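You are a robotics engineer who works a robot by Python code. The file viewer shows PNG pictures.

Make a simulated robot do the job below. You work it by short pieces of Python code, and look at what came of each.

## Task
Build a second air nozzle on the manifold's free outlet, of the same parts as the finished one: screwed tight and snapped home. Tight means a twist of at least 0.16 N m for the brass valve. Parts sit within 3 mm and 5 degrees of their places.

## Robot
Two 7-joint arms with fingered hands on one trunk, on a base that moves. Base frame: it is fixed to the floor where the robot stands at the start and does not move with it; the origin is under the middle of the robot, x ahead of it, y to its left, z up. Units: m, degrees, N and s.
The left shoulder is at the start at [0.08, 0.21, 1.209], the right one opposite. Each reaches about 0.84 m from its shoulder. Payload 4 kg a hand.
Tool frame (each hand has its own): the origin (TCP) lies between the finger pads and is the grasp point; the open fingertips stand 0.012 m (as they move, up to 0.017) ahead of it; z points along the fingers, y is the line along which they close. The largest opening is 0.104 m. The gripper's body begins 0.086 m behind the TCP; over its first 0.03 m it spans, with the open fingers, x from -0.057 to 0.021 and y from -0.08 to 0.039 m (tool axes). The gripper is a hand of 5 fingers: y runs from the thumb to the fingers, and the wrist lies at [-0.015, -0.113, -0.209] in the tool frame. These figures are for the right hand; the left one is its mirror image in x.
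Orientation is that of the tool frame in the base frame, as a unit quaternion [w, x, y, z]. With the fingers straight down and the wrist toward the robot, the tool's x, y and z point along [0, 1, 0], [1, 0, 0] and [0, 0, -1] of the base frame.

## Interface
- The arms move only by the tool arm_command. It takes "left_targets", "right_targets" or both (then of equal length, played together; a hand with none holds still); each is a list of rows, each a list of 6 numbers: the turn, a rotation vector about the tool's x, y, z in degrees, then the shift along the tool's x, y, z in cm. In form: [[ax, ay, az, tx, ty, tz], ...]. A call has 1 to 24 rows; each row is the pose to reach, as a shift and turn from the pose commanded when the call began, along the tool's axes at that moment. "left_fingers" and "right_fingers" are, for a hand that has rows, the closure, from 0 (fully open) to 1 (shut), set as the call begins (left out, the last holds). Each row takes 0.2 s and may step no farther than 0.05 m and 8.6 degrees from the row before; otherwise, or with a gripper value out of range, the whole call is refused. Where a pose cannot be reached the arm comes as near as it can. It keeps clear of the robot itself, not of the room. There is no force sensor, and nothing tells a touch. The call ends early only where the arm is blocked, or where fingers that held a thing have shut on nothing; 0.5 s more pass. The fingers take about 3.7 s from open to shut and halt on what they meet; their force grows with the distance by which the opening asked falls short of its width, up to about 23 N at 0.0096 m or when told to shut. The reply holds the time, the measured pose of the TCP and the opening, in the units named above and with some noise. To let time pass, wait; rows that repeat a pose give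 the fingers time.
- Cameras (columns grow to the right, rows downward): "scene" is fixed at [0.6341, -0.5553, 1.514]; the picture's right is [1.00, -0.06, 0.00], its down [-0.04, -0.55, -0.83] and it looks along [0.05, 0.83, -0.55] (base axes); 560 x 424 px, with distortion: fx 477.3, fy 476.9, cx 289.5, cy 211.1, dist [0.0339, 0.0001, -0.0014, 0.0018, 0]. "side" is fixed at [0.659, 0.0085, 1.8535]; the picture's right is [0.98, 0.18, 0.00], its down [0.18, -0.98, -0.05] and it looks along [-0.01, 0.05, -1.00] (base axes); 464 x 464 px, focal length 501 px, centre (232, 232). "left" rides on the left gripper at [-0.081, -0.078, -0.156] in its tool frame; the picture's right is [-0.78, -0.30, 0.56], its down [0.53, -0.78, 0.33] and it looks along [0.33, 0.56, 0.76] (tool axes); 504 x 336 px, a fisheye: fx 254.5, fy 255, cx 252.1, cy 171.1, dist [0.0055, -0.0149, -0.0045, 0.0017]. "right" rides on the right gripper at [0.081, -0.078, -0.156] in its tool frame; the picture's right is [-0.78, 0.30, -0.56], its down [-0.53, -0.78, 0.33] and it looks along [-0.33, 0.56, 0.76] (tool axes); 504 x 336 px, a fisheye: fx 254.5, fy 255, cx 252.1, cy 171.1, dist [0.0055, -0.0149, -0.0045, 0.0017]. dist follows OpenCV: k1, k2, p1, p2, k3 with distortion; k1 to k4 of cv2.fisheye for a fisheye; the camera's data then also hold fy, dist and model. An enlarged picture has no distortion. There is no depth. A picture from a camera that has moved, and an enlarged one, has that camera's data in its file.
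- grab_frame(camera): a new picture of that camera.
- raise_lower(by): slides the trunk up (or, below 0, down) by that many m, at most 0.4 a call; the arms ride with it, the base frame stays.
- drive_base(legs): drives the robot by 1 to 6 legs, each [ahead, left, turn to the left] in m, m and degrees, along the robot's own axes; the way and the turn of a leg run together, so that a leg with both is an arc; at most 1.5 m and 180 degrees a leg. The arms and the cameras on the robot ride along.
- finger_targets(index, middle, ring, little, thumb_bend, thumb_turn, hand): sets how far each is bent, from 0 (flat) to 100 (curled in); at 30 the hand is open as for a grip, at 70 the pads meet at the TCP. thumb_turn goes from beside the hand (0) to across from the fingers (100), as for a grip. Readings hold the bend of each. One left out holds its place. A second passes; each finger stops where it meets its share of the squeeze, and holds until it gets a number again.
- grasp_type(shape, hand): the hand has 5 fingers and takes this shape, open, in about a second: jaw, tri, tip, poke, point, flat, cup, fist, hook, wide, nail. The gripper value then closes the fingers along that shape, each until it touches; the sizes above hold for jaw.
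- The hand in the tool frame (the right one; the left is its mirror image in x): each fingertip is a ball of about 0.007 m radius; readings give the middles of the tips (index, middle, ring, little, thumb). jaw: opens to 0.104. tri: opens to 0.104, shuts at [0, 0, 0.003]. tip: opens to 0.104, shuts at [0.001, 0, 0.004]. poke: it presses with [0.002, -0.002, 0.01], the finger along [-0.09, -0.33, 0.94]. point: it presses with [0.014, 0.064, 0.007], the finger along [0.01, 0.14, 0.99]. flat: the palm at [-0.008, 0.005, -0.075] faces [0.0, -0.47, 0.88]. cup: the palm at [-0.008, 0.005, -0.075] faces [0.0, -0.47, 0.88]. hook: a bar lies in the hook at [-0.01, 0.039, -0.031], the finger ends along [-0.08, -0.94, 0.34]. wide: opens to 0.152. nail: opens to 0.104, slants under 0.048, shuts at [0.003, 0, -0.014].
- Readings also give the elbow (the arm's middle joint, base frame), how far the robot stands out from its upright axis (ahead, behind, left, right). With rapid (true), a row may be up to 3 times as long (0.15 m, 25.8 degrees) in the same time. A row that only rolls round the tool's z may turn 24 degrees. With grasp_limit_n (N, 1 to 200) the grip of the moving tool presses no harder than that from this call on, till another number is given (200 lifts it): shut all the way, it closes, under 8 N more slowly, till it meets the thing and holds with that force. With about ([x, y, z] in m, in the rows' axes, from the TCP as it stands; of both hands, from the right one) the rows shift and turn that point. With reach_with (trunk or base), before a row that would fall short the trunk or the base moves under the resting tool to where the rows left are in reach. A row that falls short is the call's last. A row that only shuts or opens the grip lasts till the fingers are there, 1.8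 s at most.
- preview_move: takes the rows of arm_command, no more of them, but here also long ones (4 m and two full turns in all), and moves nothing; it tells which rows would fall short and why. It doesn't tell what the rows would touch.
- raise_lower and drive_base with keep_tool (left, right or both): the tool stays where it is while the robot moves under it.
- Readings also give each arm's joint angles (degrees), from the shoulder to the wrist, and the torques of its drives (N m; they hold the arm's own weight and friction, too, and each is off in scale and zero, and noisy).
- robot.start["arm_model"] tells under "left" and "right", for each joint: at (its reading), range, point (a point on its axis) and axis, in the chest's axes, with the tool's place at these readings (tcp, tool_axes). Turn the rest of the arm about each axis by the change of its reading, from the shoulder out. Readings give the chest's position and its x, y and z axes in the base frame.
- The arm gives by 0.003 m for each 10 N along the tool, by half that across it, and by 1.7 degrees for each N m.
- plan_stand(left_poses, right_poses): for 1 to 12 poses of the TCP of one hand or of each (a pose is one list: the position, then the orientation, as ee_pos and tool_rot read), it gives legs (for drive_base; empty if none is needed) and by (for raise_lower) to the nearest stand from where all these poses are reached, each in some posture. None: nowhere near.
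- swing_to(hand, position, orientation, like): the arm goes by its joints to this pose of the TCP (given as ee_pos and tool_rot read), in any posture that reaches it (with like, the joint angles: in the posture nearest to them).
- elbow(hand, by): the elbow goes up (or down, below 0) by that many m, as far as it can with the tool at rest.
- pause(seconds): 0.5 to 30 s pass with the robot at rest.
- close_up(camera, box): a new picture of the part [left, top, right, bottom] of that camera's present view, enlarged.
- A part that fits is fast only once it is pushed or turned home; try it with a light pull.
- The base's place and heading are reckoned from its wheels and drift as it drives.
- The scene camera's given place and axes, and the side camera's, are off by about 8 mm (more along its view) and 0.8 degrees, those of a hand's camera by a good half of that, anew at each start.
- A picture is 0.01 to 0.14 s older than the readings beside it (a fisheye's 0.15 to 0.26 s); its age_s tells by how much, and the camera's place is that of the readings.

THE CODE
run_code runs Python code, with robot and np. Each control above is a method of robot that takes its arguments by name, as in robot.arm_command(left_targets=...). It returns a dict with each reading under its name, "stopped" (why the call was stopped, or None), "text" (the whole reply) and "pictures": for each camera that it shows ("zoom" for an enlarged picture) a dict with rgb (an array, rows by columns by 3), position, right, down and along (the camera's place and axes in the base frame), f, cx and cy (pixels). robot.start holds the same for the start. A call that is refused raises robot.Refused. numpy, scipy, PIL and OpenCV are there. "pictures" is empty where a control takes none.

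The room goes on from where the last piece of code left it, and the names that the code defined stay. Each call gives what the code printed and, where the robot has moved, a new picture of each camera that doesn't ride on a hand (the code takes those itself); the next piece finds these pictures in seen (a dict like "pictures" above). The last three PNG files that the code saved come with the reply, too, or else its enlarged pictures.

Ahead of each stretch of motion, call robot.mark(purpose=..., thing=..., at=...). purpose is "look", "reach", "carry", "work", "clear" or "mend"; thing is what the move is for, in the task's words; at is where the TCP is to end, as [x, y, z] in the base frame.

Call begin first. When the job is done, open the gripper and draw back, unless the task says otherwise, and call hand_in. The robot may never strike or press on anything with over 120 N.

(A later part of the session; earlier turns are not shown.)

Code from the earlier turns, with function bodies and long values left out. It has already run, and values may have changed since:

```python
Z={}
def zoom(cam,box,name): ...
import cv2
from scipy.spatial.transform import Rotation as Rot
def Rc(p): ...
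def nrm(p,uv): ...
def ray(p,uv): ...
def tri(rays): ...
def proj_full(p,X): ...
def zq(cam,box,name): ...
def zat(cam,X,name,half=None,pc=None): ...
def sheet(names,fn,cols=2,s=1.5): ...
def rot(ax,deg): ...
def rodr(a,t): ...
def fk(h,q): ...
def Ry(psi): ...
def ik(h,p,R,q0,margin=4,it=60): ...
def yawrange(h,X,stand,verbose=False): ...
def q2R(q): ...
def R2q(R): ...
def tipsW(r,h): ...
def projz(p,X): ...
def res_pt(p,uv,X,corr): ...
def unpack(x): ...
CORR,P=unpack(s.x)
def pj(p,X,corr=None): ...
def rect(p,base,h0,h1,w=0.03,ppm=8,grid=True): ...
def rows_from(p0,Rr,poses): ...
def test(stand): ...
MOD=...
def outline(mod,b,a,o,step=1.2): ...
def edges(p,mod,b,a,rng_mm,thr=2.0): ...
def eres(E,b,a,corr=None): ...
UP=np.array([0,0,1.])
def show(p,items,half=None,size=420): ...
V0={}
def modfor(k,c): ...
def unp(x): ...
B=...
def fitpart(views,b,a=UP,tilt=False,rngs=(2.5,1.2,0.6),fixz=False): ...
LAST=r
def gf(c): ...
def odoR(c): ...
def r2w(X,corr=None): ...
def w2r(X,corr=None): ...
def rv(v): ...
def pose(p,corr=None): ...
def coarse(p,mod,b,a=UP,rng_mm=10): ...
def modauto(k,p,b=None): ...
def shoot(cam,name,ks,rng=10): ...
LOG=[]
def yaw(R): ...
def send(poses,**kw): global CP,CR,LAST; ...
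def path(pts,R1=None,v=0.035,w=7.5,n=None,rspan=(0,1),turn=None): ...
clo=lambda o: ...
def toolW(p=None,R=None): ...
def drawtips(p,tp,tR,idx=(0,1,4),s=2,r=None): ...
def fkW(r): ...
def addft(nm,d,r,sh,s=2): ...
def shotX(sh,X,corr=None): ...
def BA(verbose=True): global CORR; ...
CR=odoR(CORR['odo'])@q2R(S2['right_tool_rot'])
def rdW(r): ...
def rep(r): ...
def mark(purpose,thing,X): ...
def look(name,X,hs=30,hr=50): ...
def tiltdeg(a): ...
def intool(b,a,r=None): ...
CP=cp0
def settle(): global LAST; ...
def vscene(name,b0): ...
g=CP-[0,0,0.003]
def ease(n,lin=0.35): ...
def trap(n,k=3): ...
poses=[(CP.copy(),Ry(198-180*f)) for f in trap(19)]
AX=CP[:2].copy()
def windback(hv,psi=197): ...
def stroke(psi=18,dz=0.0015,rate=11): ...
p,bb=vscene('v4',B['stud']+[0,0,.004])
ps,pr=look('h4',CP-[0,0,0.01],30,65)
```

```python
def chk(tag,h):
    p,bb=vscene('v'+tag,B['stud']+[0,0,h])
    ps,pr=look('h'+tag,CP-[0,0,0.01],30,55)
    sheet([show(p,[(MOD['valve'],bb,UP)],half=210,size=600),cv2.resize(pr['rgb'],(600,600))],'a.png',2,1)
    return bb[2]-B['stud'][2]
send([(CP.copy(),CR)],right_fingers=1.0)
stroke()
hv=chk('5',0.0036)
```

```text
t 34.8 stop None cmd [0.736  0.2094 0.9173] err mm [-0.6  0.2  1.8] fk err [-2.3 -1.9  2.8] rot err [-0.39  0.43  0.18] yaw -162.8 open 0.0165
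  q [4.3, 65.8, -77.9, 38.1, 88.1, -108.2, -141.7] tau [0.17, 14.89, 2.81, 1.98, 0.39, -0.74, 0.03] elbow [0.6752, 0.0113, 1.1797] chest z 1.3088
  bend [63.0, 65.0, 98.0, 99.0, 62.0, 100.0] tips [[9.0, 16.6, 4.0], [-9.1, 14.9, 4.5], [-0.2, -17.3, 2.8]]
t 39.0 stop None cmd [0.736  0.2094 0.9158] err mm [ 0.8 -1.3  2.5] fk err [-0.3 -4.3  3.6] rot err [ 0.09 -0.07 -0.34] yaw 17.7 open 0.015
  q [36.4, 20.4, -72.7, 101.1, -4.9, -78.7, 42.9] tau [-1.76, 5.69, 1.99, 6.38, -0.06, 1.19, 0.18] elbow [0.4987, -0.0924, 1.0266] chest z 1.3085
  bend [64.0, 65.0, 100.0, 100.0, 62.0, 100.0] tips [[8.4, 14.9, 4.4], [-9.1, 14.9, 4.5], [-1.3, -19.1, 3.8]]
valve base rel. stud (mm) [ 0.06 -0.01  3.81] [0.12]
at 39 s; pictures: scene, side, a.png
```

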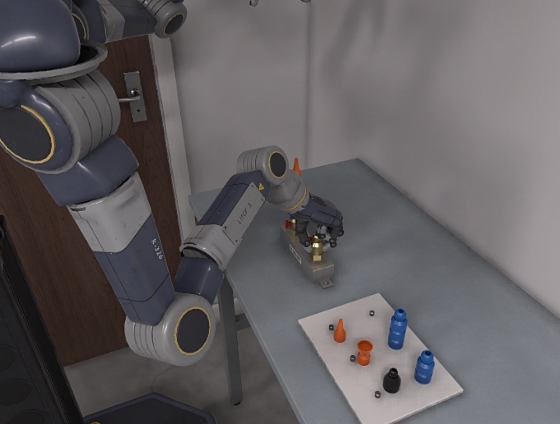

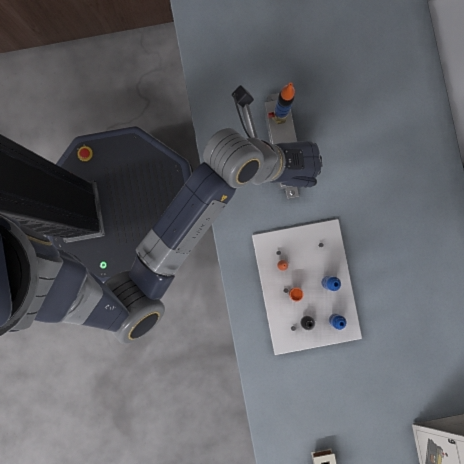

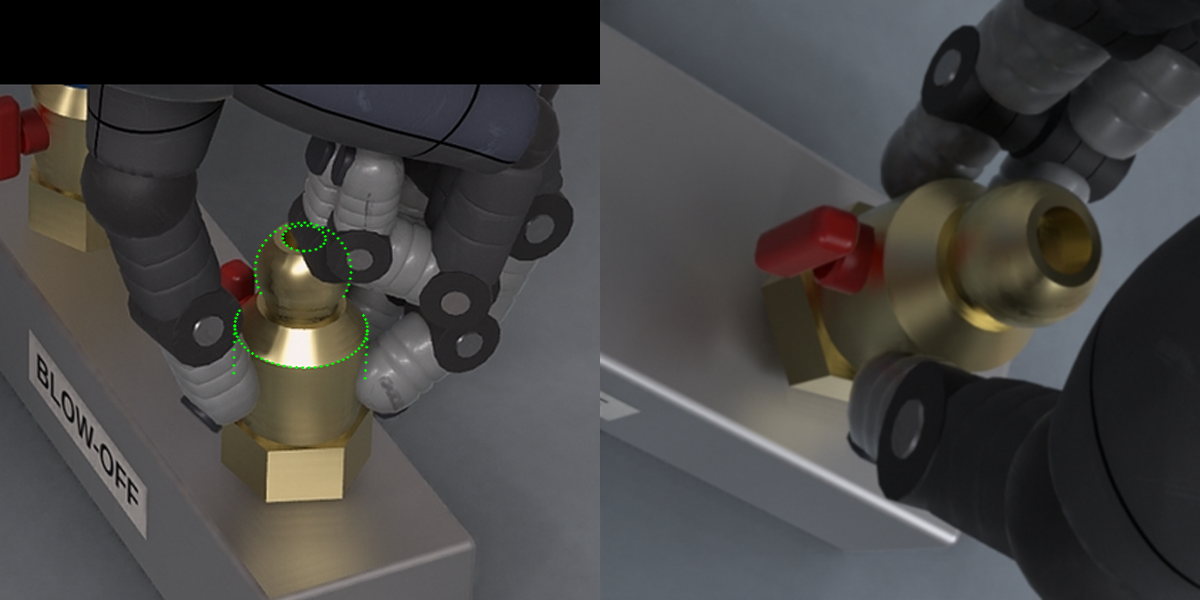

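```python
windback(hv)
send([(CP.copy(),CR)],right_fingers=1.0)
stroke(dz=0.001)
hv=chk('6',hv-0.0009)
```

```text
t 40.5 stop None cmd [0.736  0.2094 0.9158] err mm [-0.1 -0.9  2.9] fk err [-2.5 -2.7  4.4] rot err [-0.12  0.23 -0.08] yaw 17.9 open 0.0353
  q [35.9, 20.6, -72.6, 100.9, -4.7, -79.0, 42.8] tau [-0.28, 5.59, 1.79, 5.19, -0.47, 0.66, 0.01] elbow [0.4993, -0.0904, 1.024] chest z 1.3101
  bend [56.0, 56.0, 96.0, 97.0, 56.0, 100.0] tips [[8.5, 24.4, 3.9], [-9.6, 25.1, 3.7], [0.1, -26.0, 2.9]]
t 44.3 stop None cmd [0.736  0.2094 0.9165] err mm [ 0.1 -0.5  2.7] fk err [-1.5 -2.4  2.7] rot err [-0.16 -0.02  0.02] yaw -163.0 open 0.0582
  q [5.1, 66.3, -80.3, 39.1, 90.0, -106.9, -141.4] tau [-0.46, 14.89, 3.23, 2.18, 0.49, -0.78, 0.02] elbow [0.6783, 0.0083, 1.1868] chest z 1.3096
  bend [47.0, 47.0, 95.0, 96.0, 49.0, 100.0] tips [[8.4, 36.3, 3.7], [-9.1, 37.1, 4.5], [-0.4, -38.2, 3.2]]
t 46.6 stop None cmd [0.736  0.2094 0.9165] err mm [-0.  -0.7  2.4] fk err [-1.4 -3.2  2.6] rot err [-0.16 -0.02 -0.07] yaw -163.1 open 0.0158
  q [5.1, 66.3, -80.3, 38.9, 90.1, -107.0, -141.3] tau [0.06, 14.9, 3.06, 1.36, 0.62, -0.7, 0.04] elbow [0.6783, 0.0083, 1.1868] chest z 1.3096
  bend [63.0, 65.0, 99.0, 100.0, 62.0, 100.0] tips [[8.5, 15.5, 5.1], [-10.5, 15.2, 3.1], [-0.8, -18.2, 2.9]]
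t 50.8 stop None cmd [0.736  0.2094 0.9155] err mm [ 0.3 -2.2  2.2] fk err [-1.4 -3.9  2.7] rot err [ 0.19 -0.13 -0.08] yaw 17.9 open 0.0143
  q [37.4, 21.0, -74.4, 101.0, -4.4, -78.5, 43.5] tau [-1.49, 6.39, 2.02, 5.98, -0.29, 1.47, 0.23] elbow [0.5024, -0.094, 1.0264] chest z 1.309
  bend [63.0, 65.0, 100.0, 100.0, 62.0, 100.0] tips [[11.3, 14.1, 4.9], [-8.8, 13.8, 3.3], [-0.8, -18.2, 2.9]]
valve base rel. stud (mm) [ 0.06 -0.01  2.92] [0.13]
at 51 s; pictures: scene, side, a.png
```

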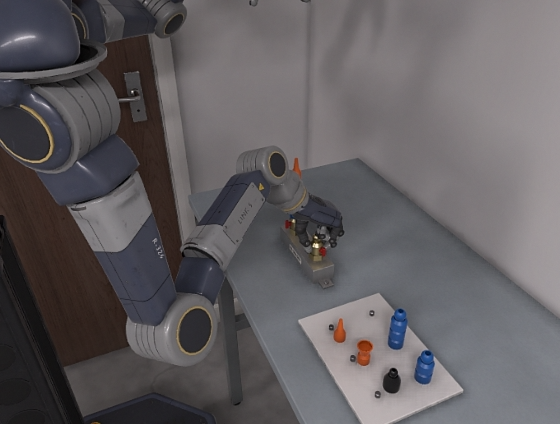

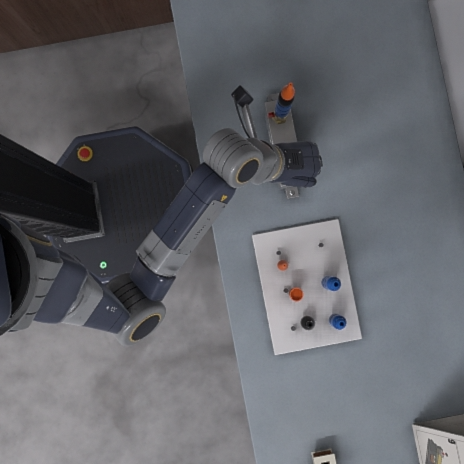

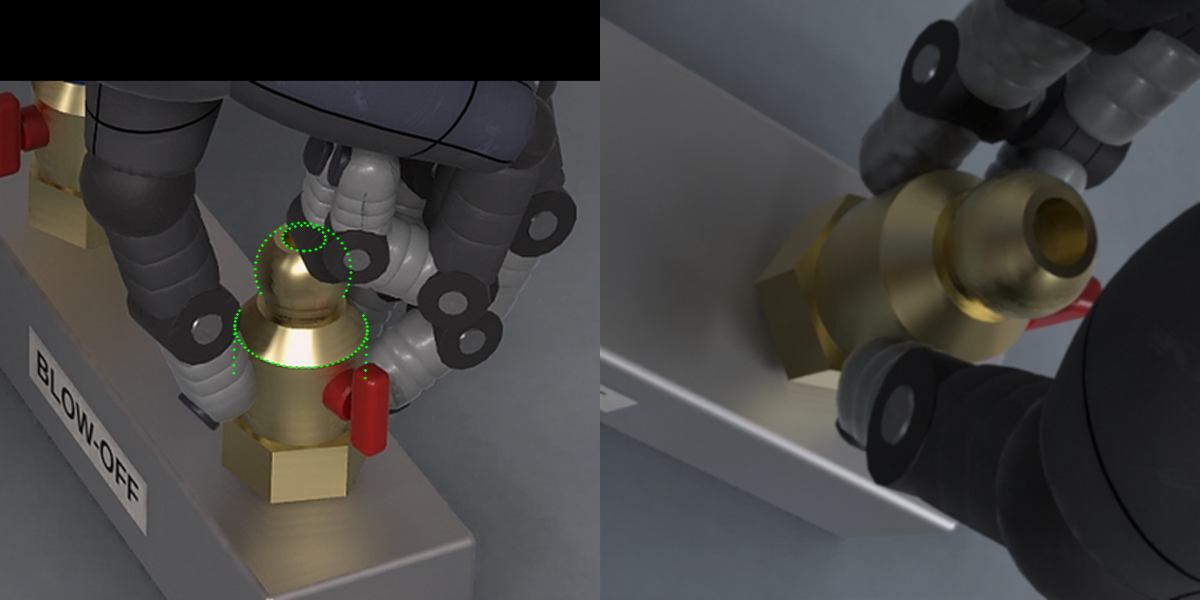

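```python
windback(hv)
send([(CP.copy(),CR)],right_fingers=1.0)
stroke(dz=0.001)
hv=chk('7',hv-0.0009)
```

```text
t 52.3 stop None cmd [0.736  0.2094 0.9155] err mm [-0.6  0.3  1.7] fk err [-1.3 -2.3  3.1] rot err [-0.09  0.07  0.17] yaw 18.2 open 0.0356
  q [36.8, 21.5, -74.2, 100.8, -4.0, -78.7, 43.5] tau [-0.31, 5.55, 2.18, 4.93, -0.5, 0.63, 0.04] elbow [0.5036, -0.0928, 1.0297] chest z 1.309
  bend [56.0, 56.0, 96.0, 97.0, 57.0, 100.0] tips [[8.9, 24.9, 4.1], [-9.1, 25.2, 3.1], [0.3, -26.2, 2.9]]
t 56.2 stop None cmd [0.736  0.2094 0.9156] err mm [ 0.8 -0.8  2.5] fk err [-2.7 -1.9  3.4] rot err [-0.34  0.11  0.02] yaw -163.0 open 0.0607
  q [4.4, 66.6, -80.6, 37.8, 90.5, -107.1, -141.7] tau [-0.01, 14.32, 2.89, 1.96, 0.5, -0.57, 0.01] elbow [0.6776, 0.0111, 1.1882] chest z 1.3094
  bend [47.0, 47.0, 95.0, 96.0, 46.0, 100.0] tips [[9.3, 37.8, 4.2], [-9.0, 37.5, 3.9], [0.2, -38.9, 3.1]]
t 58.5 stop None cmd [0.736  0.2094 0.9156] err mm [0.9 0.4 1.2] fk err [-3.1 -1.2  2.7] rot err [-0.25  0.04  0.02] yaw -163.0 open 0.0177
  q [4.5, 66.5, -80.6, 38.0, 90.5, -106.9, -141.7] tau [0.57, 14.53, 2.82, 1.48, 0.34, -1.01, 0.14] elbow [0.6785, 0.0108, 1.1862] chest z 1.3094
  bend [62.0, 64.0, 99.0, 100.0, 63.0, 100.0] tips [[9.2, 16.9, 3.0], [-9.1, 16.1, 3.9], [-0.1, -17.3, 3.2]]
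t 62.7 stop None cmd [0.736  0.2094 0.9146] err mm [ 0.6 -3.1  1.3] fk err [-2.9 -3.2  2.6] rot err [-0.09  0.07 -0.24] yaw 17.8 open 0.0149
  q [37.8, 21.7, -75.6, 100.9, -4.3, -78.7, 44.4] tau [-1.75, 6.22, 1.92, 6.41, -0.2, 1.63, 0.25] elbow [0.5034, -0.0981, 1.0284] chest z 1.3087
  bend [63.0, 65.0, 100.0, 100.0, 62.0, 100.0] tips [[9.8, 15.6, 4.2], [-8.7, 14.3, 4.3], [0.1, -17.5, 3.8]]
valve base rel. stud (mm) [ 0.09 -0.01  2.1 ] [0.13]
at 63 s; pictures: scene, side, a.png
```

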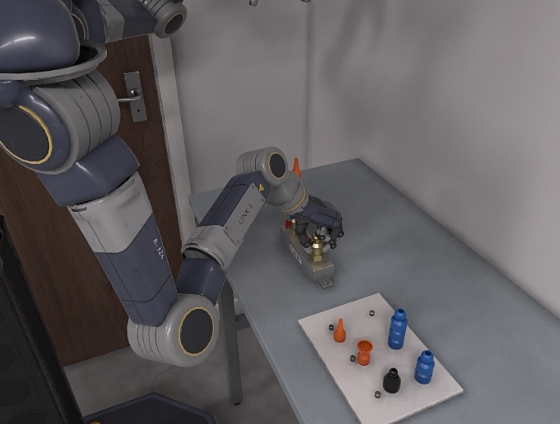

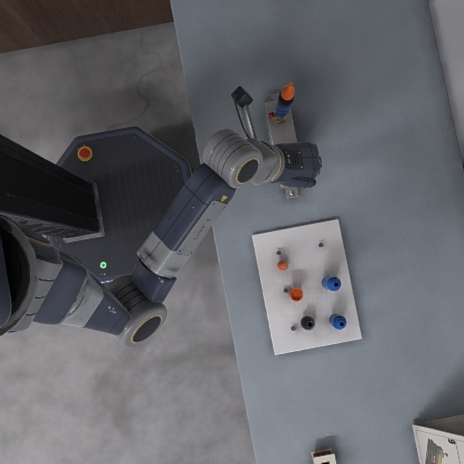

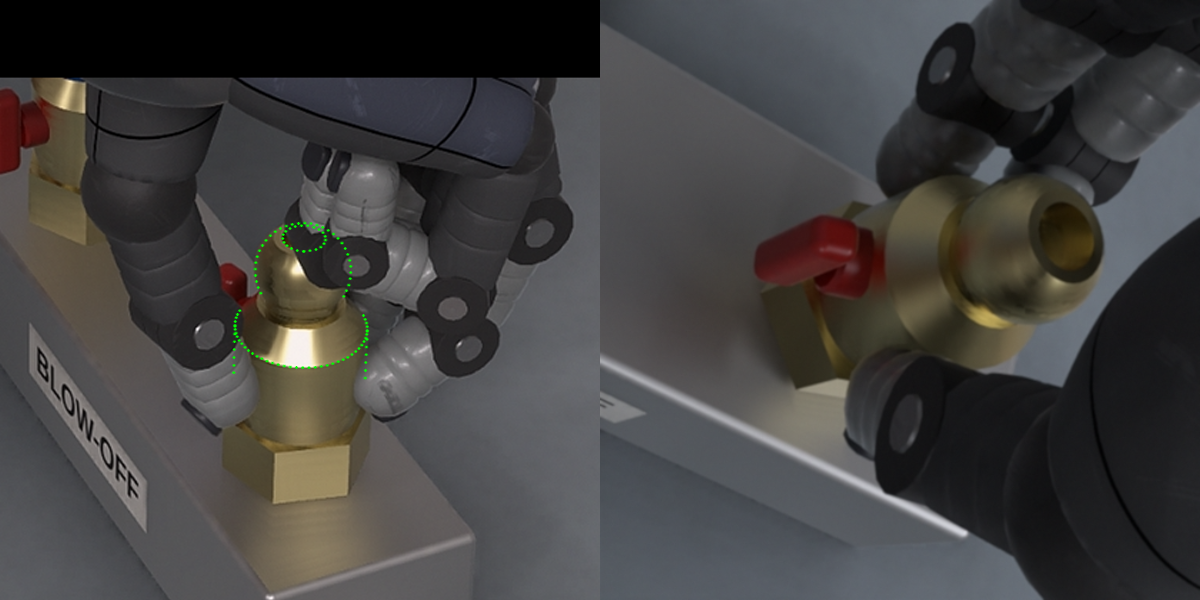

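```python
def onaxis(p,mod,b0,axis,hc):
    b,a,e=fitpart([(p,mod)],b0,rngs=(1,.5),fixz=True)
    o=pose(p)[0];c=b+[0,0,hc];d=c-o;t=((axis-o)[:2]@d[:2])/(d[:2]@d[:2]);return o+d*t-[0,0,hc],e
m=[('arc',34.3,13.4,-80,80),('cyl',18,13.4,34,13.4)]
for p in(V0['fin','scene'],Z['sc_fin']):
    b,e=onaxis(p,m,B['fin'],B['fin'],.034);print((b-B['fin'])*1e3,e)
def jac(r):
    t,R,pts,axs=fk('right',r['right_joint angles']);A=np.array(r['chest axes']).T
    return np.vstack([A@np.cross(axs,t-pts).T,A@axs.T])
SIG=np.array([.35,.35,.25,.25,.08,.08,.05])
def wrench(r,tau0):
    J=jac(r);d=np.array(r['right_joint torques'])-tau0;A=J.T/SIG[:,None]
    return np.linalg.lstsq(A,d/SIG,rcond=None)[0],np.sqrt(np.diag(np.linalg.inv(A.T@A)))
free=[l[2] for l in LOG if abs(yaw(l[1])-18)<1 and l[2]['right_opening']>0.03]
tau18=np.mean([r['right_joint torques'] for r in free],0)
for l in LOG:
    if abs(yaw(l[1])-18)<1:print(l[2]['t'],*[a.round(2) for a in wrench(l[2],tau18)])
```

```text
[-0.0722  0.0055  0.122 ] [0.09]
[-0.0512  0.0039  0.1394] [0.09]
27.2 [ 2.88  4.32 -1.18 -0.77  0.46 -0.35] [1.49 2.33 1.16 0.53 0.41 0.2 ]
28.7 [-1.01 -1.45 -0.96  0.37 -0.34  0.09] [1.49 2.36 1.16 0.54 0.41 0.21]
39.0 [ 1.79  6.4   4.88 -0.95  0.97 -0.29] [1.52 2.41 1.17 0.55 0.42 0.21]
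40.5 [-0.12  0.39  0.54 -0.11  0.04 -0.01] [1.5  2.4  1.16 0.55 0.41 0.21]
50.8 [ 4.44  8.99  3.98 -1.3   1.09 -0.45] [1.54 2.47 1.18 0.56 0.42 0.21]
52.3 [ 1.19  1.19  0.47 -0.29  0.31 -0.08] [1.5  2.44 1.17 0.55 0.41 0.21]
62.7 [ 3.52  8.87  4.49 -1.14  0.96 -0.4 ] [1.53 2.51 1.18 0.57 0.42 0.22]
at 63 s; pictures: none, as the robot has not moved
```

```python
def axis_at(psi): return AX+np.array([-0.0004,-0.0008])*np.clip((197-psi)/179,0,1)
def stroke(psi=18,rate=11):
    y0=yaw(CR)%360;c0=CP.copy();g=np.r_[axis_at(psi),c0[2]-0.00185*(y0-psi)/360];mark('work','brass valve',g)
    n=int(np.ceil((y0-psi)/rate))+2
    return send([(c0+(g-c0)*f,Ry(y0+(psi-y0)*f)) for f in trap(n)])
windback(hv,197.5)
send([(CP.copy(),CR)],right_fingers=1.0)
stroke()
hv=chk('8',hv-0.0009);print(wrench(LAST,tau18)[0])
```

```text
t 64.2 stop None cmd [0.736  0.2094 0.9146] err mm [-0.1 -1.4  2.3] fk err [-2.9 -2.2  3.9] rot err [0.   0.   0.01] yaw 18.0 open 0.0346
  q [37.3, 21.9, -75.3, 100.8, -4.1, -78.8, 44.5] tau [-0.35, 6.02, 2.1, 5.17, -0.48, 0.67, 0.05] elbow [0.5039, -0.0967, 1.0293] chest z 1.3095
  bend [56.0, 56.0, 96.0, 96.0, 57.0, 100.0] tips [[9.2, 25.0, 3.7], [-8.1, 25.0, 4.1], [0.1, -27.1, 2.9]]
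t 68.0 stop None cmd [0.736  0.2094 0.9148] err mm [-0.2 -0.7 -0.2] fk err [-0.7 -2.3  3.6] rot err [-0.39  0.43  0.42] yaw -162.1 open 0.0584
  q [4.5, 67.0, -82.0, 37.9, 91.7, -106.9, -142.4] tau [-0.52, 14.82, 2.84, 1.08, 0.51, -0.78, 0.11] elbow [0.6787, 0.0099, 1.1882] chest z 1.3089
  bend [47.0, 47.0, 95.0, 96.0, 48.0, 100.0] tips [[9.2, 37.2, 4.3], [-7.8, 37.0, 4.6], [-0.2, -36.9, 2.3]]
t 70.1 stop None cmd [0.736  0.2094 0.9148] err mm [-0.2 -0.3 -0.4] fk err [-0.9 -1.5  3.4] rot err [-0.46  0.34  0.  ] yaw -162.5 open 0.0172
  q [4.4, 67.0, -82.0, 37.8, 91.8, -106.8, -142.2] tau [-0.18, 14.89, 3.51, 1.49, 0.5, -0.83, 0.13] elbow [0.6798, 0.0113, 1.1887] chest z 1.3089
  bend [63.0, 64.0, 98.0, 99.0, 62.0, 100.0] tips [[9.3, 14.7, 3.8], [-9.1, 14.7, 2.6], [0.5, -17.7, 2.9]]
t 74.3 stop None cmd [0.7356 0.2086 0.9138] err mm [-0.2 -0.8  2.2] fk err [-2.1 -3.6  2.3] rot err [ 0.19 -0.13 -0.24] yaw 17.8 open 0.0149
  q [39.2, 22.5, -77.7, 100.9, -3.7, -78.2, 45.5] tau [-1.13, 4.37, 1.87, 5.34, 0.05, 0.2, 0.07] elbow [0.5059, -0.1023, 1.0308] chest z 1.3091
  bend [63.0, 64.0, 100.0, 100.0, 63.0, 100.0] tips [[8.7, 15.2, 4.2], [-9.5, 14.4, 4.0], [0.5, -17.7, 2.9]]
valve base rel. stud (mm) [ 0.09 -0.01  1.2 ] [0.14]
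[-1.2694  1.7172  2.393  -0.6227  0.6965 -0.2377]
at 74 s; pictures: scene, side, a.png
```

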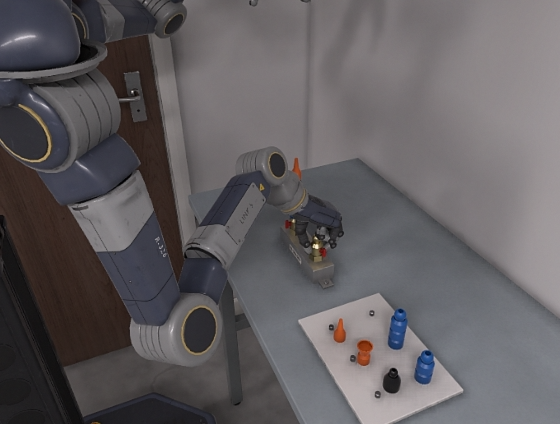

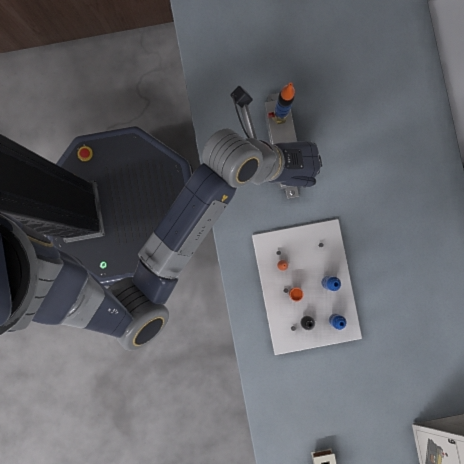

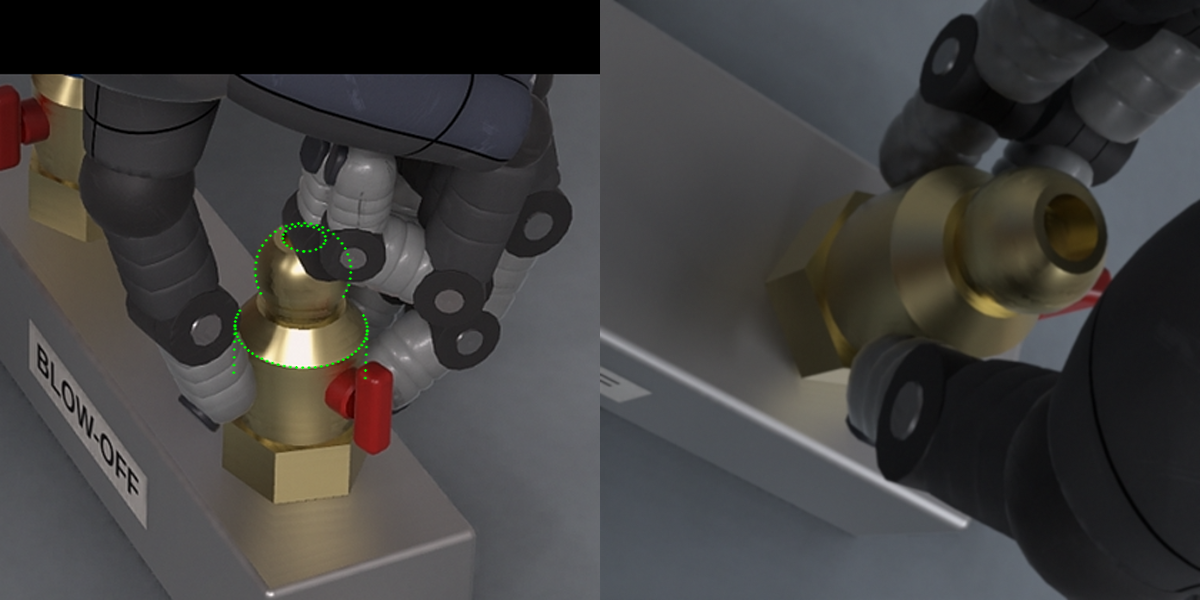

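```python
def hexang(p,h):
    sm=cv2.GaussianBlur(np.sqrt(p['rgb'].astype(np.float32)*128),(0,0),1.2);gx=cv2.Sobel(sm,-1,1,0);gy=cv2.Sobel(sm,-1,0,1)
    o=pose(p)[0];b=B['stud']+[0,0,h];az=np.degrees(np.arctan2(*(o-b)[[1,0]]));best=[]
    for a in np.arange(0,60,0.25):
        sc=0
        for k in range(6):
            t=a+60*k
            if abs((t-az+180)%360-180)>60:continue
            X=b+np.array([[.0156*np.cos(np.radians(t)),.0156*np.sin(np.radians(t)),z] for z in np.linspace(.002,.011,12)]);uv=pj(p,X).astype(np.float32)
            d=uv[-1]-uv[0];n=np.array([-d[1],d[0]])/np.linalg.norm(d)
            f=lambda I:cv2.remap(I,uv[None,:,0],uv[None,:,1],cv2.INTER_CUBIC)[0]
            sc+=np.sqrt(np.linalg.norm((f(gx)*n[0]+f(gy)*n[1]).mean(0)))
        best.append((sc,a))
    return max(best)[1]
print([hexang(Z[n],h/1e3) for n,h in(('v2',5.6),('v3',4.6),('v4',4.6),('v5',3.8),('v6',2.9),('v7',2.1),('v8',1.2))])
windback(hv,197.5)
send([(CP.copy(),CR)],right_fingers=1.0)
stroke()
hv=chk('9',hv-0.0009);print(wrench(LAST,tau18)[0],hexang(Z['v9'],hv))
```

```text
[np.float64(55.0), np.float64(57.5), np.float64(56.75), np.float64(0.5), np.float64(4.25), np.float64(6.25), np.float64(6.75)]
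t 75.8 stop None cmd [0.7356 0.2086 0.9138] err mm [-0.8 -1.2  1. ] fk err [-3.7 -3.   2. ] rot err [ 0.09 -0.07  0.17] yaw 18.2 open 0.0365
  q [39.1, 22.6, -77.8, 100.9, -3.4, -78.3, 45.3] tau [-0.22, 5.86, 2.31, 4.78, -0.53, 0.58, 0.03] elbow [0.51, -0.1006, 1.0297] chest z 1.3091
  bend [56.0, 56.0, 96.0, 97.0, 56.0, 100.0] tips [[8.7, 25.5, 3.9], [-7.9, 24.9, 3.5], [-0.2, -25.2, 3.0]]
t 79.6 stop None cmd [0.736  0.2094 0.9139] err mm [-0.2 -0.1  1.5] fk err [-2.4 -3.1  4.4] rot err [-0.21  0.3   0.1 ] yaw -162.4 open 0.0585
  q [4.9, 67.2, -83.0, 38.5, 92.5, -106.3, -142.1] tau [-0.04, 14.88, 3.4, 1.41, 0.62, -0.69, 0.08] elbow [0.6798, 0.0087, 1.1894] chest z 1.3094
  bend [47.0, 47.0, 95.0, 96.0, 48.0, 100.0] tips [[9.2, 36.8, 3.8], [-8.2, 36.5, 4.5], [-0.1, -38.0, 2.7]]
t 81.9 stop None cmd [0.736  0.2094 0.9139] err mm [0.2 0.2 1.2] fk err [-2.1 -2.9  4.2] rot err [-0.28  0.2  -0.06] yaw -162.6 open 0.0184
  q [4.9, 67.2, -83.0, 38.5, 92.5, -106.2, -142.0] tau [-0.05, 14.26, 3.08, 1.73, 0.59, -0.91, 0.12] elbow [0.6798, 0.0087, 1.1894] chest z 1.3094
  bend [63.0, 64.0, 98.0, 99.0, 63.0, 100.0] tips [[8.7, 15.9, 3.9], [-9.6, 14.8, 4.2], [0.6, -18.0, 3.1]]
t 86.1 stop None cmd [0.7356 0.2086 0.9129] err mm [ 0.2 -0.6  1.4] fk err [-4.1 -2.1  2.3] rot err [ 0.29  0.21 -0.08] yaw 17.9 open 0.0161
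  q [39.7, 24.5, -79.8, 100.8, -2.1, -78.4, 47.6] tau [-1.73, 5.42, 2.04, 5.92, -0.19, 1.25, 0.32] elbow [0.5191, -0.1039, 1.0329] chest z 1.3081
  bend [64.0, 63.0, 100.0, 100.0, 63.0, 100.0] tips [[10.2, 14.9, 4.4], [-8.2, 16.2, 3.6], [-2.8, -16.9, 3.1]]
valve base rel. stud (mm) [ 0.02 -0.    0.36] [0.14]
[ 2.3903  8.2641  3.3075 -1.2007  0.8433 -0.5955] 14.75
at 86 s; pictures: scene, side, a.png
```

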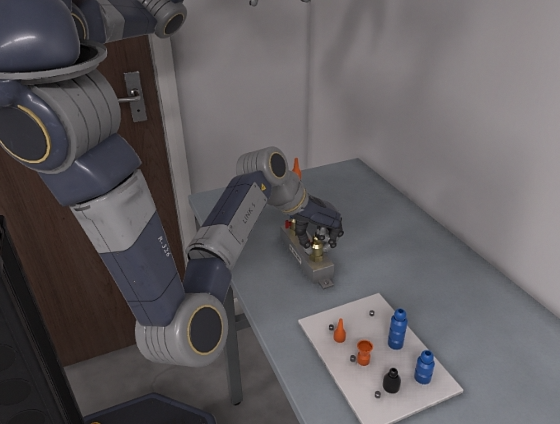

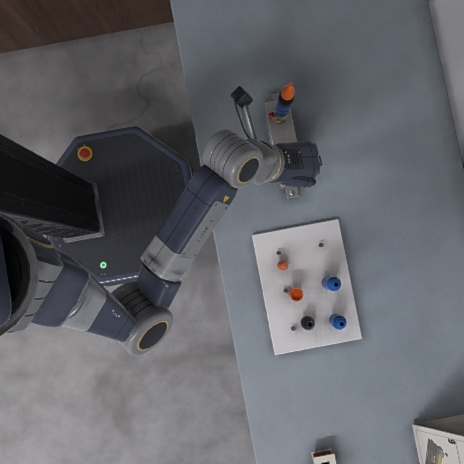

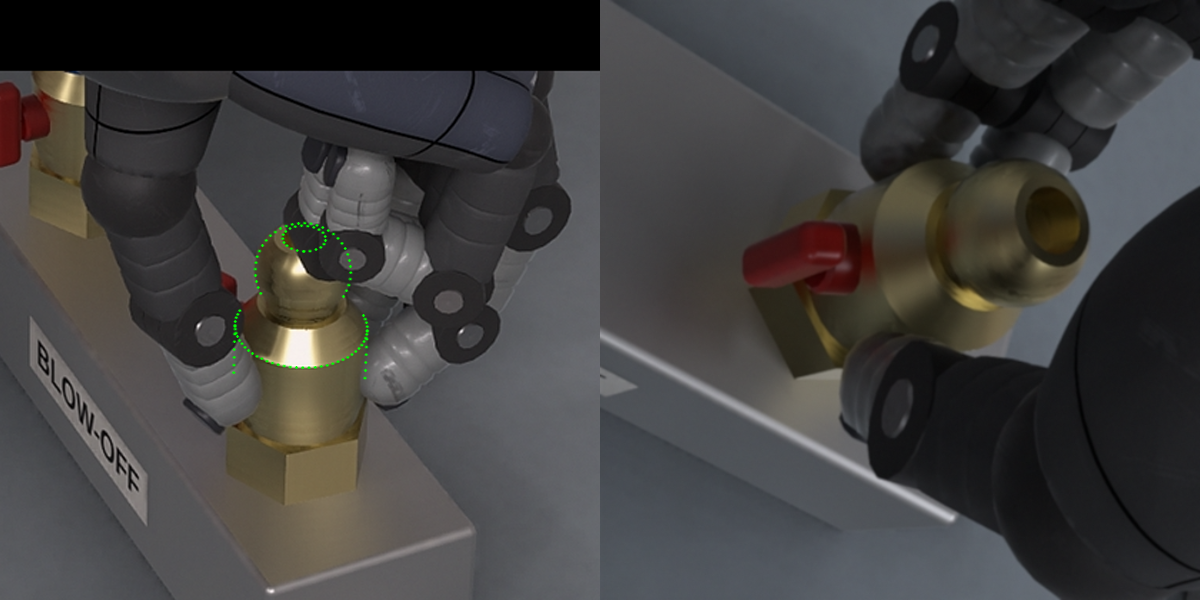

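```python
stroke(4,rate=4)
hv=chk('10',hv);print(wrench(LAST,tau18)[0],hexang(Z['v10'],hv))
```

```text
t 87.7 stop None cmd [0.7356 0.2086 0.9129] err mm [ 0.4 -1.1  1.9] fk err [-3.1 -2.6  3. ] rot err [-0.08 -0.08  0.72] yaw 4.7 open 0.0168
  q [29.9, 24.7, -74.3, 98.1, -8.8, -86.8, 61.7] tau [0.38, 6.87, 2.85, 4.47, -0.83, 0.45, 0.2] elbow [0.523, -0.0854, 1.0347] chest z 1.3096
  bend [64.0, 64.0, 100.0, 100.0, 62.0, 100.0] tips [[8.8, 15.9, 3.3], [-10.1, 15.7, 3.6], [-2.8, -16.9, 3.1]]
valve base rel. stud (mm) [-0.04  0.01  0.26] [0.16]
[ 4.7423  4.4904  1.7656 -1.1406  0.9626 -0.733 ] 3.25
at 88 s; pictures: scene, side, a.png
```

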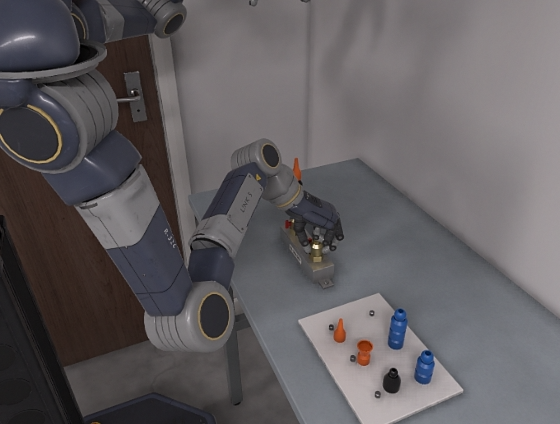

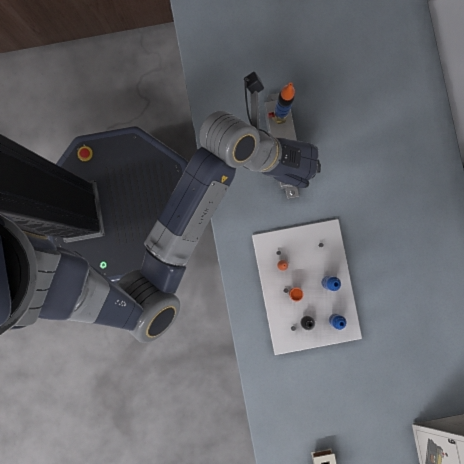

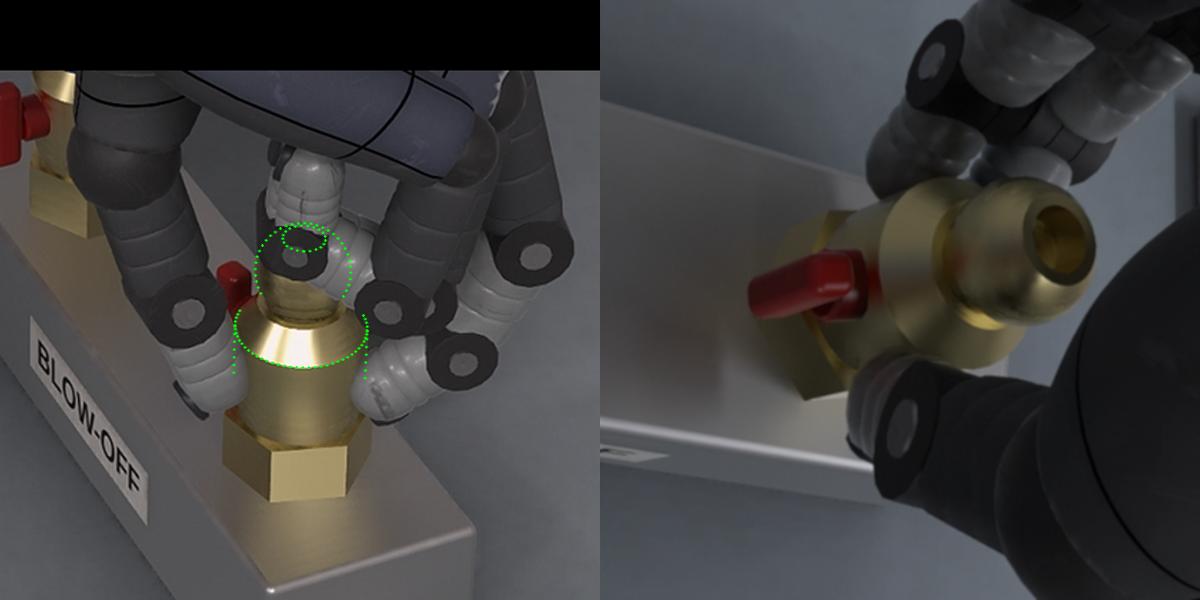

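```python
def rows_from(p0,Rr,poses):
    out=[];prev=np.zeros(3)
    for p,R in poses:
        v=np.degrees(Rot.from_matrix(Rr.T@R).as_rotvec());n=np.linalg.norm(v)
        if n>1e-6:
            v2=v/n*(n-360)
            if np.linalg.norm(v2-prev)<np.linalg.norm(v-prev):v=v2
        prev=v;out.append(list(map(float,np.r_[v,Rr.T@(np.array(p)-p0)*100])))
    return out
print(robot.preview_move(right_targets=rows_from(CP,CR,[(CP,Ry(4+208*f)) for f in trap(20)]))['text'])
m=pr=Z['h10r'];hsv=cv2.cvtColor(Z['v8']['rgb'],cv2.COLOR_RGB2HSV)
p=Z['v8'];im=p['rgb'].copy()
for a in(-53.25,):
    X=B['stud']+np.array([[r*np.cos(np.radians(a)),r*np.sin(np.radians(a)),z+.0012] for r in(.018,.0245) for z in np.linspace(.013,.035,10)])
    for q in pj(p,X):cv2.circle(im,(int(round(q[0])),int(round(q[1]))),1,(0,255,0),-1)
sheet([im],'a.png',1,1.5)
```

```text
every row is in reach
right fingertips at the last pose, as now bent (base frame): [[0.723, 0.196, 0.911], [0.713, 0.212, 0.91], [0.722, 0.235, 0.979], [0.717, 0.247, 0.985], [0.744, 0.223, 0.911]]
at 88 s; pictures: scene, side, a.png
```

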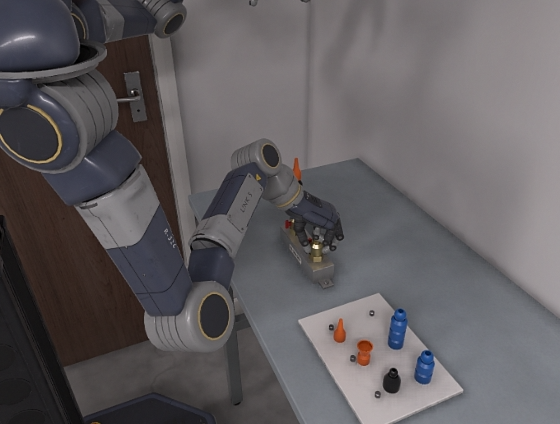

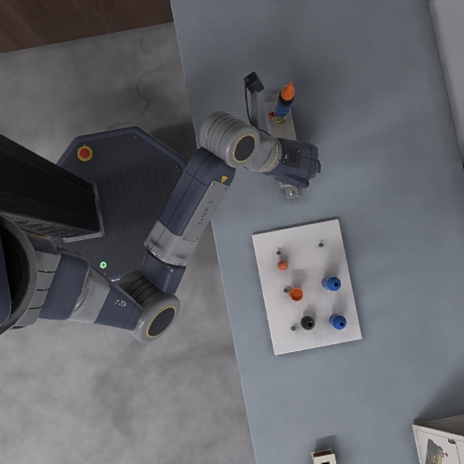

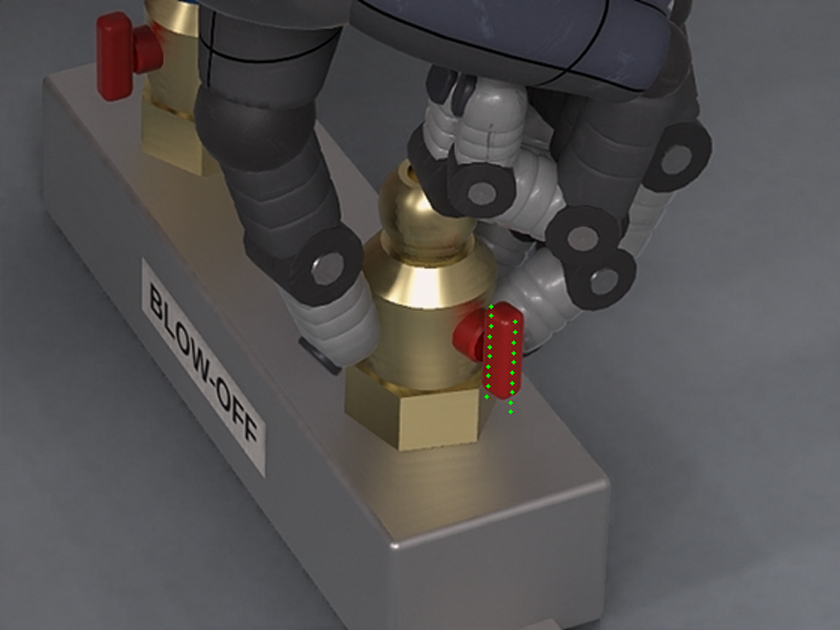

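```python
txt=robot.preview_move(right_targets=rows_from(CP,CR,[(CP,Ry(4+218*f)) for f in trap(20)]))['text'];print(txt[:200])
psi=218 if txt.startswith('every') else 212
windback(hv,psi)
tauB=np.array(LAST['right_joint torques'])
p,bb=vscene('v11',B['stud']);print('released',hexang(p,hv))
send([(CP.copy(),CR)],right_fingers=1.0)
p,bb=vscene('v12',B['stud']);print('gripped',hexang(p,hv));_,prA=look('h12',CP-[0,0,0.01],30,55)
stroke(psi-30,rate=5)
hv=chk('13',hv);print(hexang(Z['v13'],hv))
sheet([prA['rgb'],Z['h13r']['rgb']],'b.png',2,1.2)
```

```text
every row is in reach
right fingertips at the last pose, as now bent (base frame): [[0.726, 0.194, 0.911], [0.713, 0.209, 0.91], [0.718, 0.233, 0.979], [0.711, 0.243, 0.985], [0.742, 0.226, 0.911]]
t 89.2 stop None cmd [0.7356 0.2086 0.9129] err mm [ 0.9 -0.9  1.2] fk err [-2.2 -2.7  3.2] rot err [-0.16 -0.17  0.23] yaw 4.2 open 0.036
  q [29.6, 24.8, -74.1, 98.0, -8.9, -87.0, 62.1] tau [-0.24, 6.49, 2.26, 5.12, -0.67, 0.4, 0.03] elbow [0.523, -0.0854, 1.0347] chest z 1.3096
  bend [56.0, 56.0, 96.0, 97.0, 56.0, 100.0] tips [[9.3, 25.7, 4.2], [-9.1, 25.5, 4.0], [0.1, -25.3, 1.9]]
t 93.5 stop None cmd [0.736  0.2094 0.9129] err mm [ 1.8 -0.4  2.7] fk err [-1.8 -1.7  3.4] rot err [-0.11  0.31 -0.12] yaw -142.1 open 0.0592
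  q [-0.1, 69.2, -88.7, 37.1, 89.6, -108.9, -158.3] tau [-0.36, 15.08, 2.57, 0.74, 0.28, -0.88, 0.07] elbow [0.679, 0.0333, 1.2021] chest z 1.309
  bend [47.0, 47.0, 95.0, 96.0, 47.0, 100.0] tips [[9.6, 37.0, 4.3], [-9.1, 36.8, 3.5], [-1.2, -38.5, 3.2]]
valve base rel. stud (mm) [-0.    0.    0.23] [0.12]
released 3.0
t 95.9 stop None cmd [0.736  0.2094 0.9129] err mm [ 1.8 -0.9  2.8] fk err [-1.8 -2.4  3.2] rot err [-0.21  0.36 -0.01] yaw -142.0 open 0.0187
  q [-0.2, 69.2, -88.8, 36.9, 89.6, -109.0, -158.4] tau [-0.36, 16.01, 3.17, 0.65, 0.18, -0.57, -0.03] elbow [0.679, 0.0333, 1.2021] chest z 1.309
  bend [63.0, 64.0, 99.0, 100.0, 62.0, 100.0] tips [[9.0, 15.8, 3.2], [-8.3, 15.5, 4.0], [-0.4, -18.7, 4.1]]
valve base rel. stud (mm) [ 0.1  -0.01  0.29] [0.08]
gripped 3.0
t 97.9 stop None cmd [0.736  0.2094 0.9128] err mm [ 1.3 -1.3  2.2] fk err [-2.6 -3.9  2.5] rot err [0.08 0.09 0.45] yaw -171.5 open 0.015
  q [8.0, 66.3, -82.5, 40.4, 94.9, -103.2, -134.7] tau [-0.45, 14.49, 3.93, 2.06, 1.01, -0.25, 0.22] elbow [0.681, -0.0066, 1.1874] chest z 1.3093
  bend [65.0, 64.0, 100.0, 100.0, 62.0, 100.0] tips [[9.3, 13.3, 3.7], [-9.7, 16.1, 3.8], [-6.1, -17.5, 2.7]]
valve base rel. stud (mm) [ 0.03 -0.    0.28] [0.11]
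1.25
at 98 s; pictures: scene, side, a.png, b.png
```

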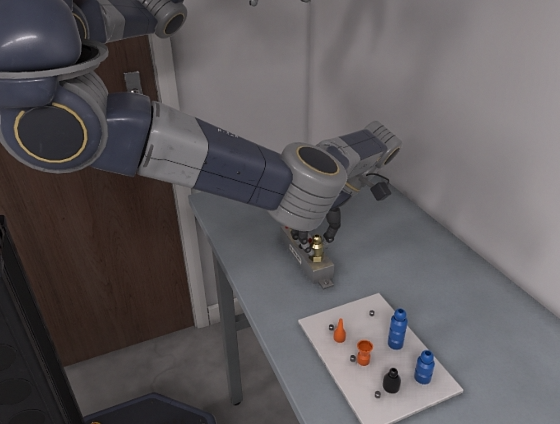

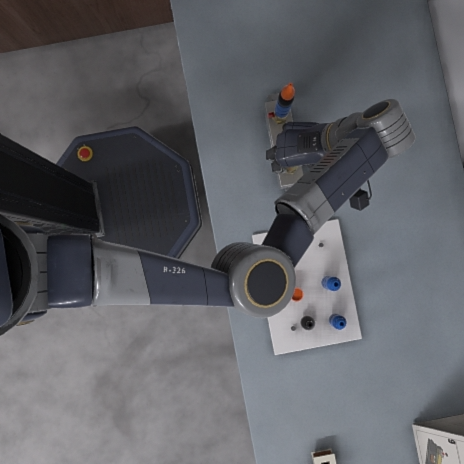

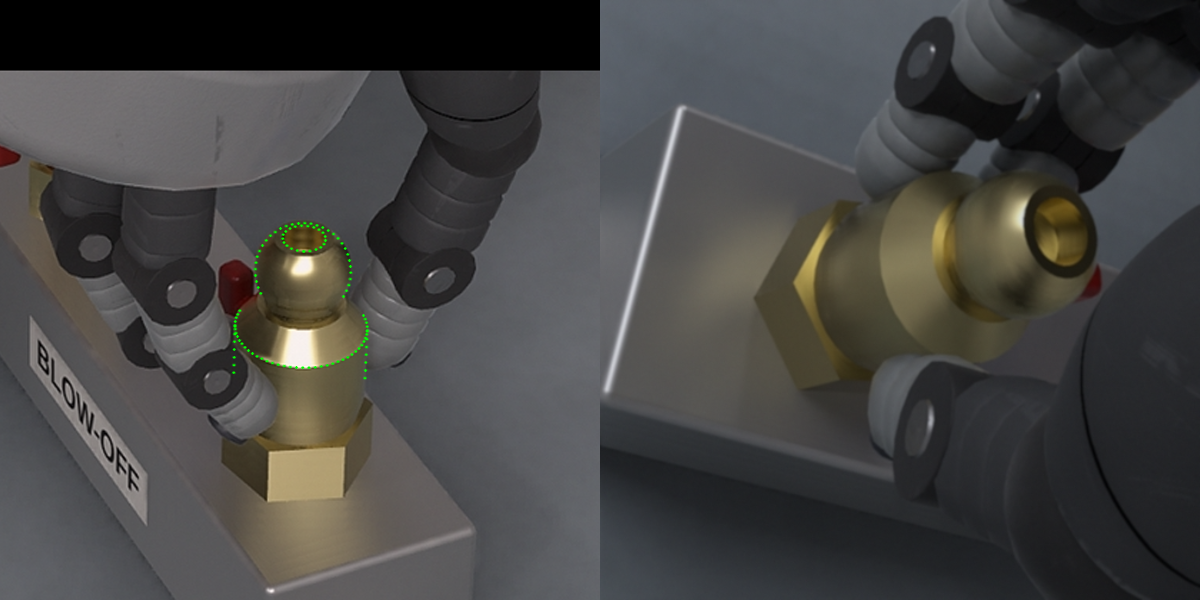

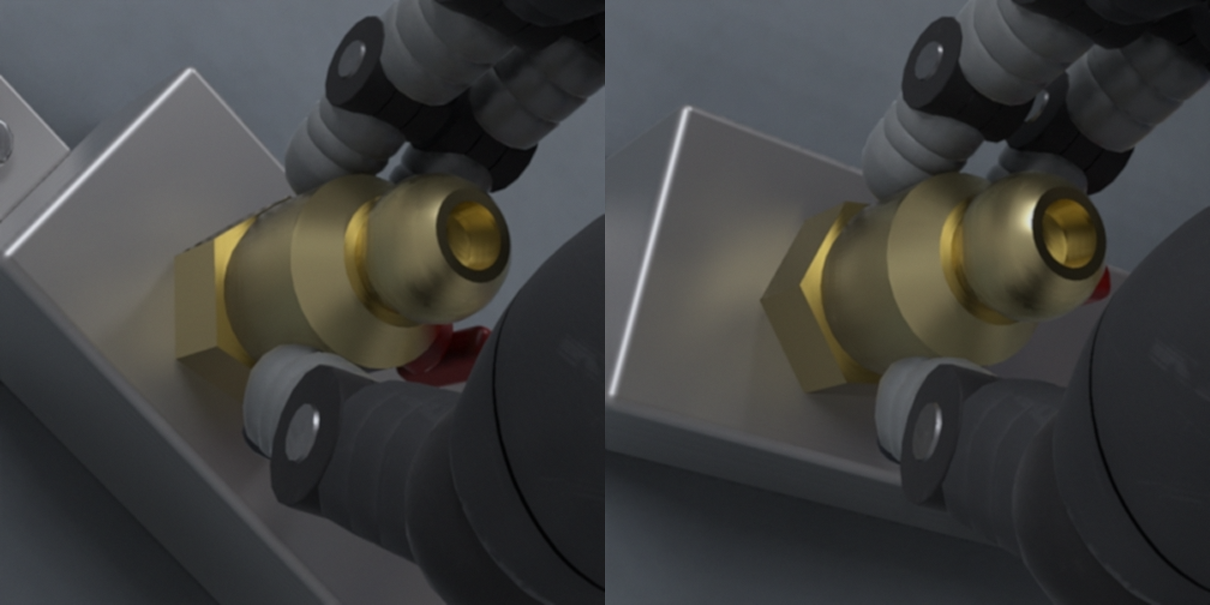

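```python
def patches(tag,boxes=None):
    pc=gf('right');pc['ep']=1;o,R=pose(pc);out={}
    if boxes is None:
        boxes={}
        for k in('trayNW','peg2','tip_top','peg1','trayNE','bolt','peg3','flare_top','blue3_top'):
            Xc=R.T@(P[k]-o)
            if Xc[2]<0.02:continue
            u,v=proj_full(pc,pc['position']+pc['R']@Xc)[0]
            if 25<u<480 and 25<v<311:boxes[k]=[round(u-24),round(v-24),round(u+24),round(v+24)]
    for k,b in boxes.items():
        p,_=zq('right',b,tag+k);p['ep']=1;out[k]=p
    return out,boxes
settle();RL=LAST
PL,bx=patches('L')
sb={'cam':[335,175,385,225],'hand':[260,125,320,185],'wrist':[365,110,425,170]}
SL={k:zq('side',b,'SL'+k)[0] for k,b in sb.items()}
mark('clear','brass valve',CP)
send([(CP.copy(),CR)],right_fingers=clo(0.046));RF=LAST
PF,_=patches('F',bx)
SF={k:zq('side',b,'SF'+k)[0] for k,b in sb.items()}
p,bb=vscene('v14',B['stud']);print('released',hexang(p,hv))
print(wrench(RL,np.array(RF['right_joint torques'])))
sheet([cv2.addWeighted(PL[k]['rgb'],.5,PF[k]['rgb'],.5,0) for k in bx]+[cv2.addWeighted(SL[k]['rgb'],.5,SF[k]['rgb'],.5,0) for k in sb],'a.png',4,0.7);print(bx)
```

```text
t 98.4 stop None cmd [0.736  0.2094 0.9128] err mm [ 1.1 -1.   2.2] fk err [-2.4 -3.2  2.9] rot err [-0.01  0.16  0.54] yaw -171.5 open 0.0149
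  q [7.8, 66.4, -82.5, 40.2, 94.9, -103.3, -134.9] tau [-0.1, 14.96, 3.68, 1.37, 0.9, -0.72, 0.21] elbow [0.681, -0.0066, 1.1874] chest z 1.3093
  bend [65.0, 64.0, 100.0, 100.0, 62.0, 100.0] tips [[9.3, 13.3, 3.7], [-9.7, 16.1, 3.8], [-4.9, -16.7, 2.0]]
t 100.0 stop None cmd [0.736  0.2094 0.9128] err mm [ 1.2 -1.1  2.5] fk err [-2.9 -3.4  3. ] rot err [0.06 0.25 0.13] yaw -171.9 open 0.0462
  q [8.0, 66.3, -82.4, 40.4, 95.0, -103.2, -134.4] tau [-0.44, 14.09, 3.35, 1.49, 0.67, -0.61, 0.03] elbow [0.6822, -0.0047, 1.1862] chest z 1.3093
  bend [52.0, 52.0, 95.0, 97.0, 52.0, 100.0] tips [[9.6, 29.5, 3.2], [-9.3, 29.8, 4.2], [0.8, -30.8, 3.1]]
valve base rel. stud (mm) [-0.08  0.01  0.23] [0.1]
released 58.5
(array([ 0.5649,  0.101 ,  1.9571, -0.0226,  0.1664, -0.2146]), array([1.8852, 1.7823, 0.9361, 0.3968, 0.4793, 0.1533]))
{'trayNW': [112, 76, 160, 124], 'peg2': [53, 90, 101, 138], 'tip_top': [26, 54, 74, 102], 'peg1': [11, 181, 59, 229], 'trayNE': [47, 258, 95, 306], 'bolt': [148, 191, 196, 239]}
at 100 s; pictures: scene, side, a.png
```

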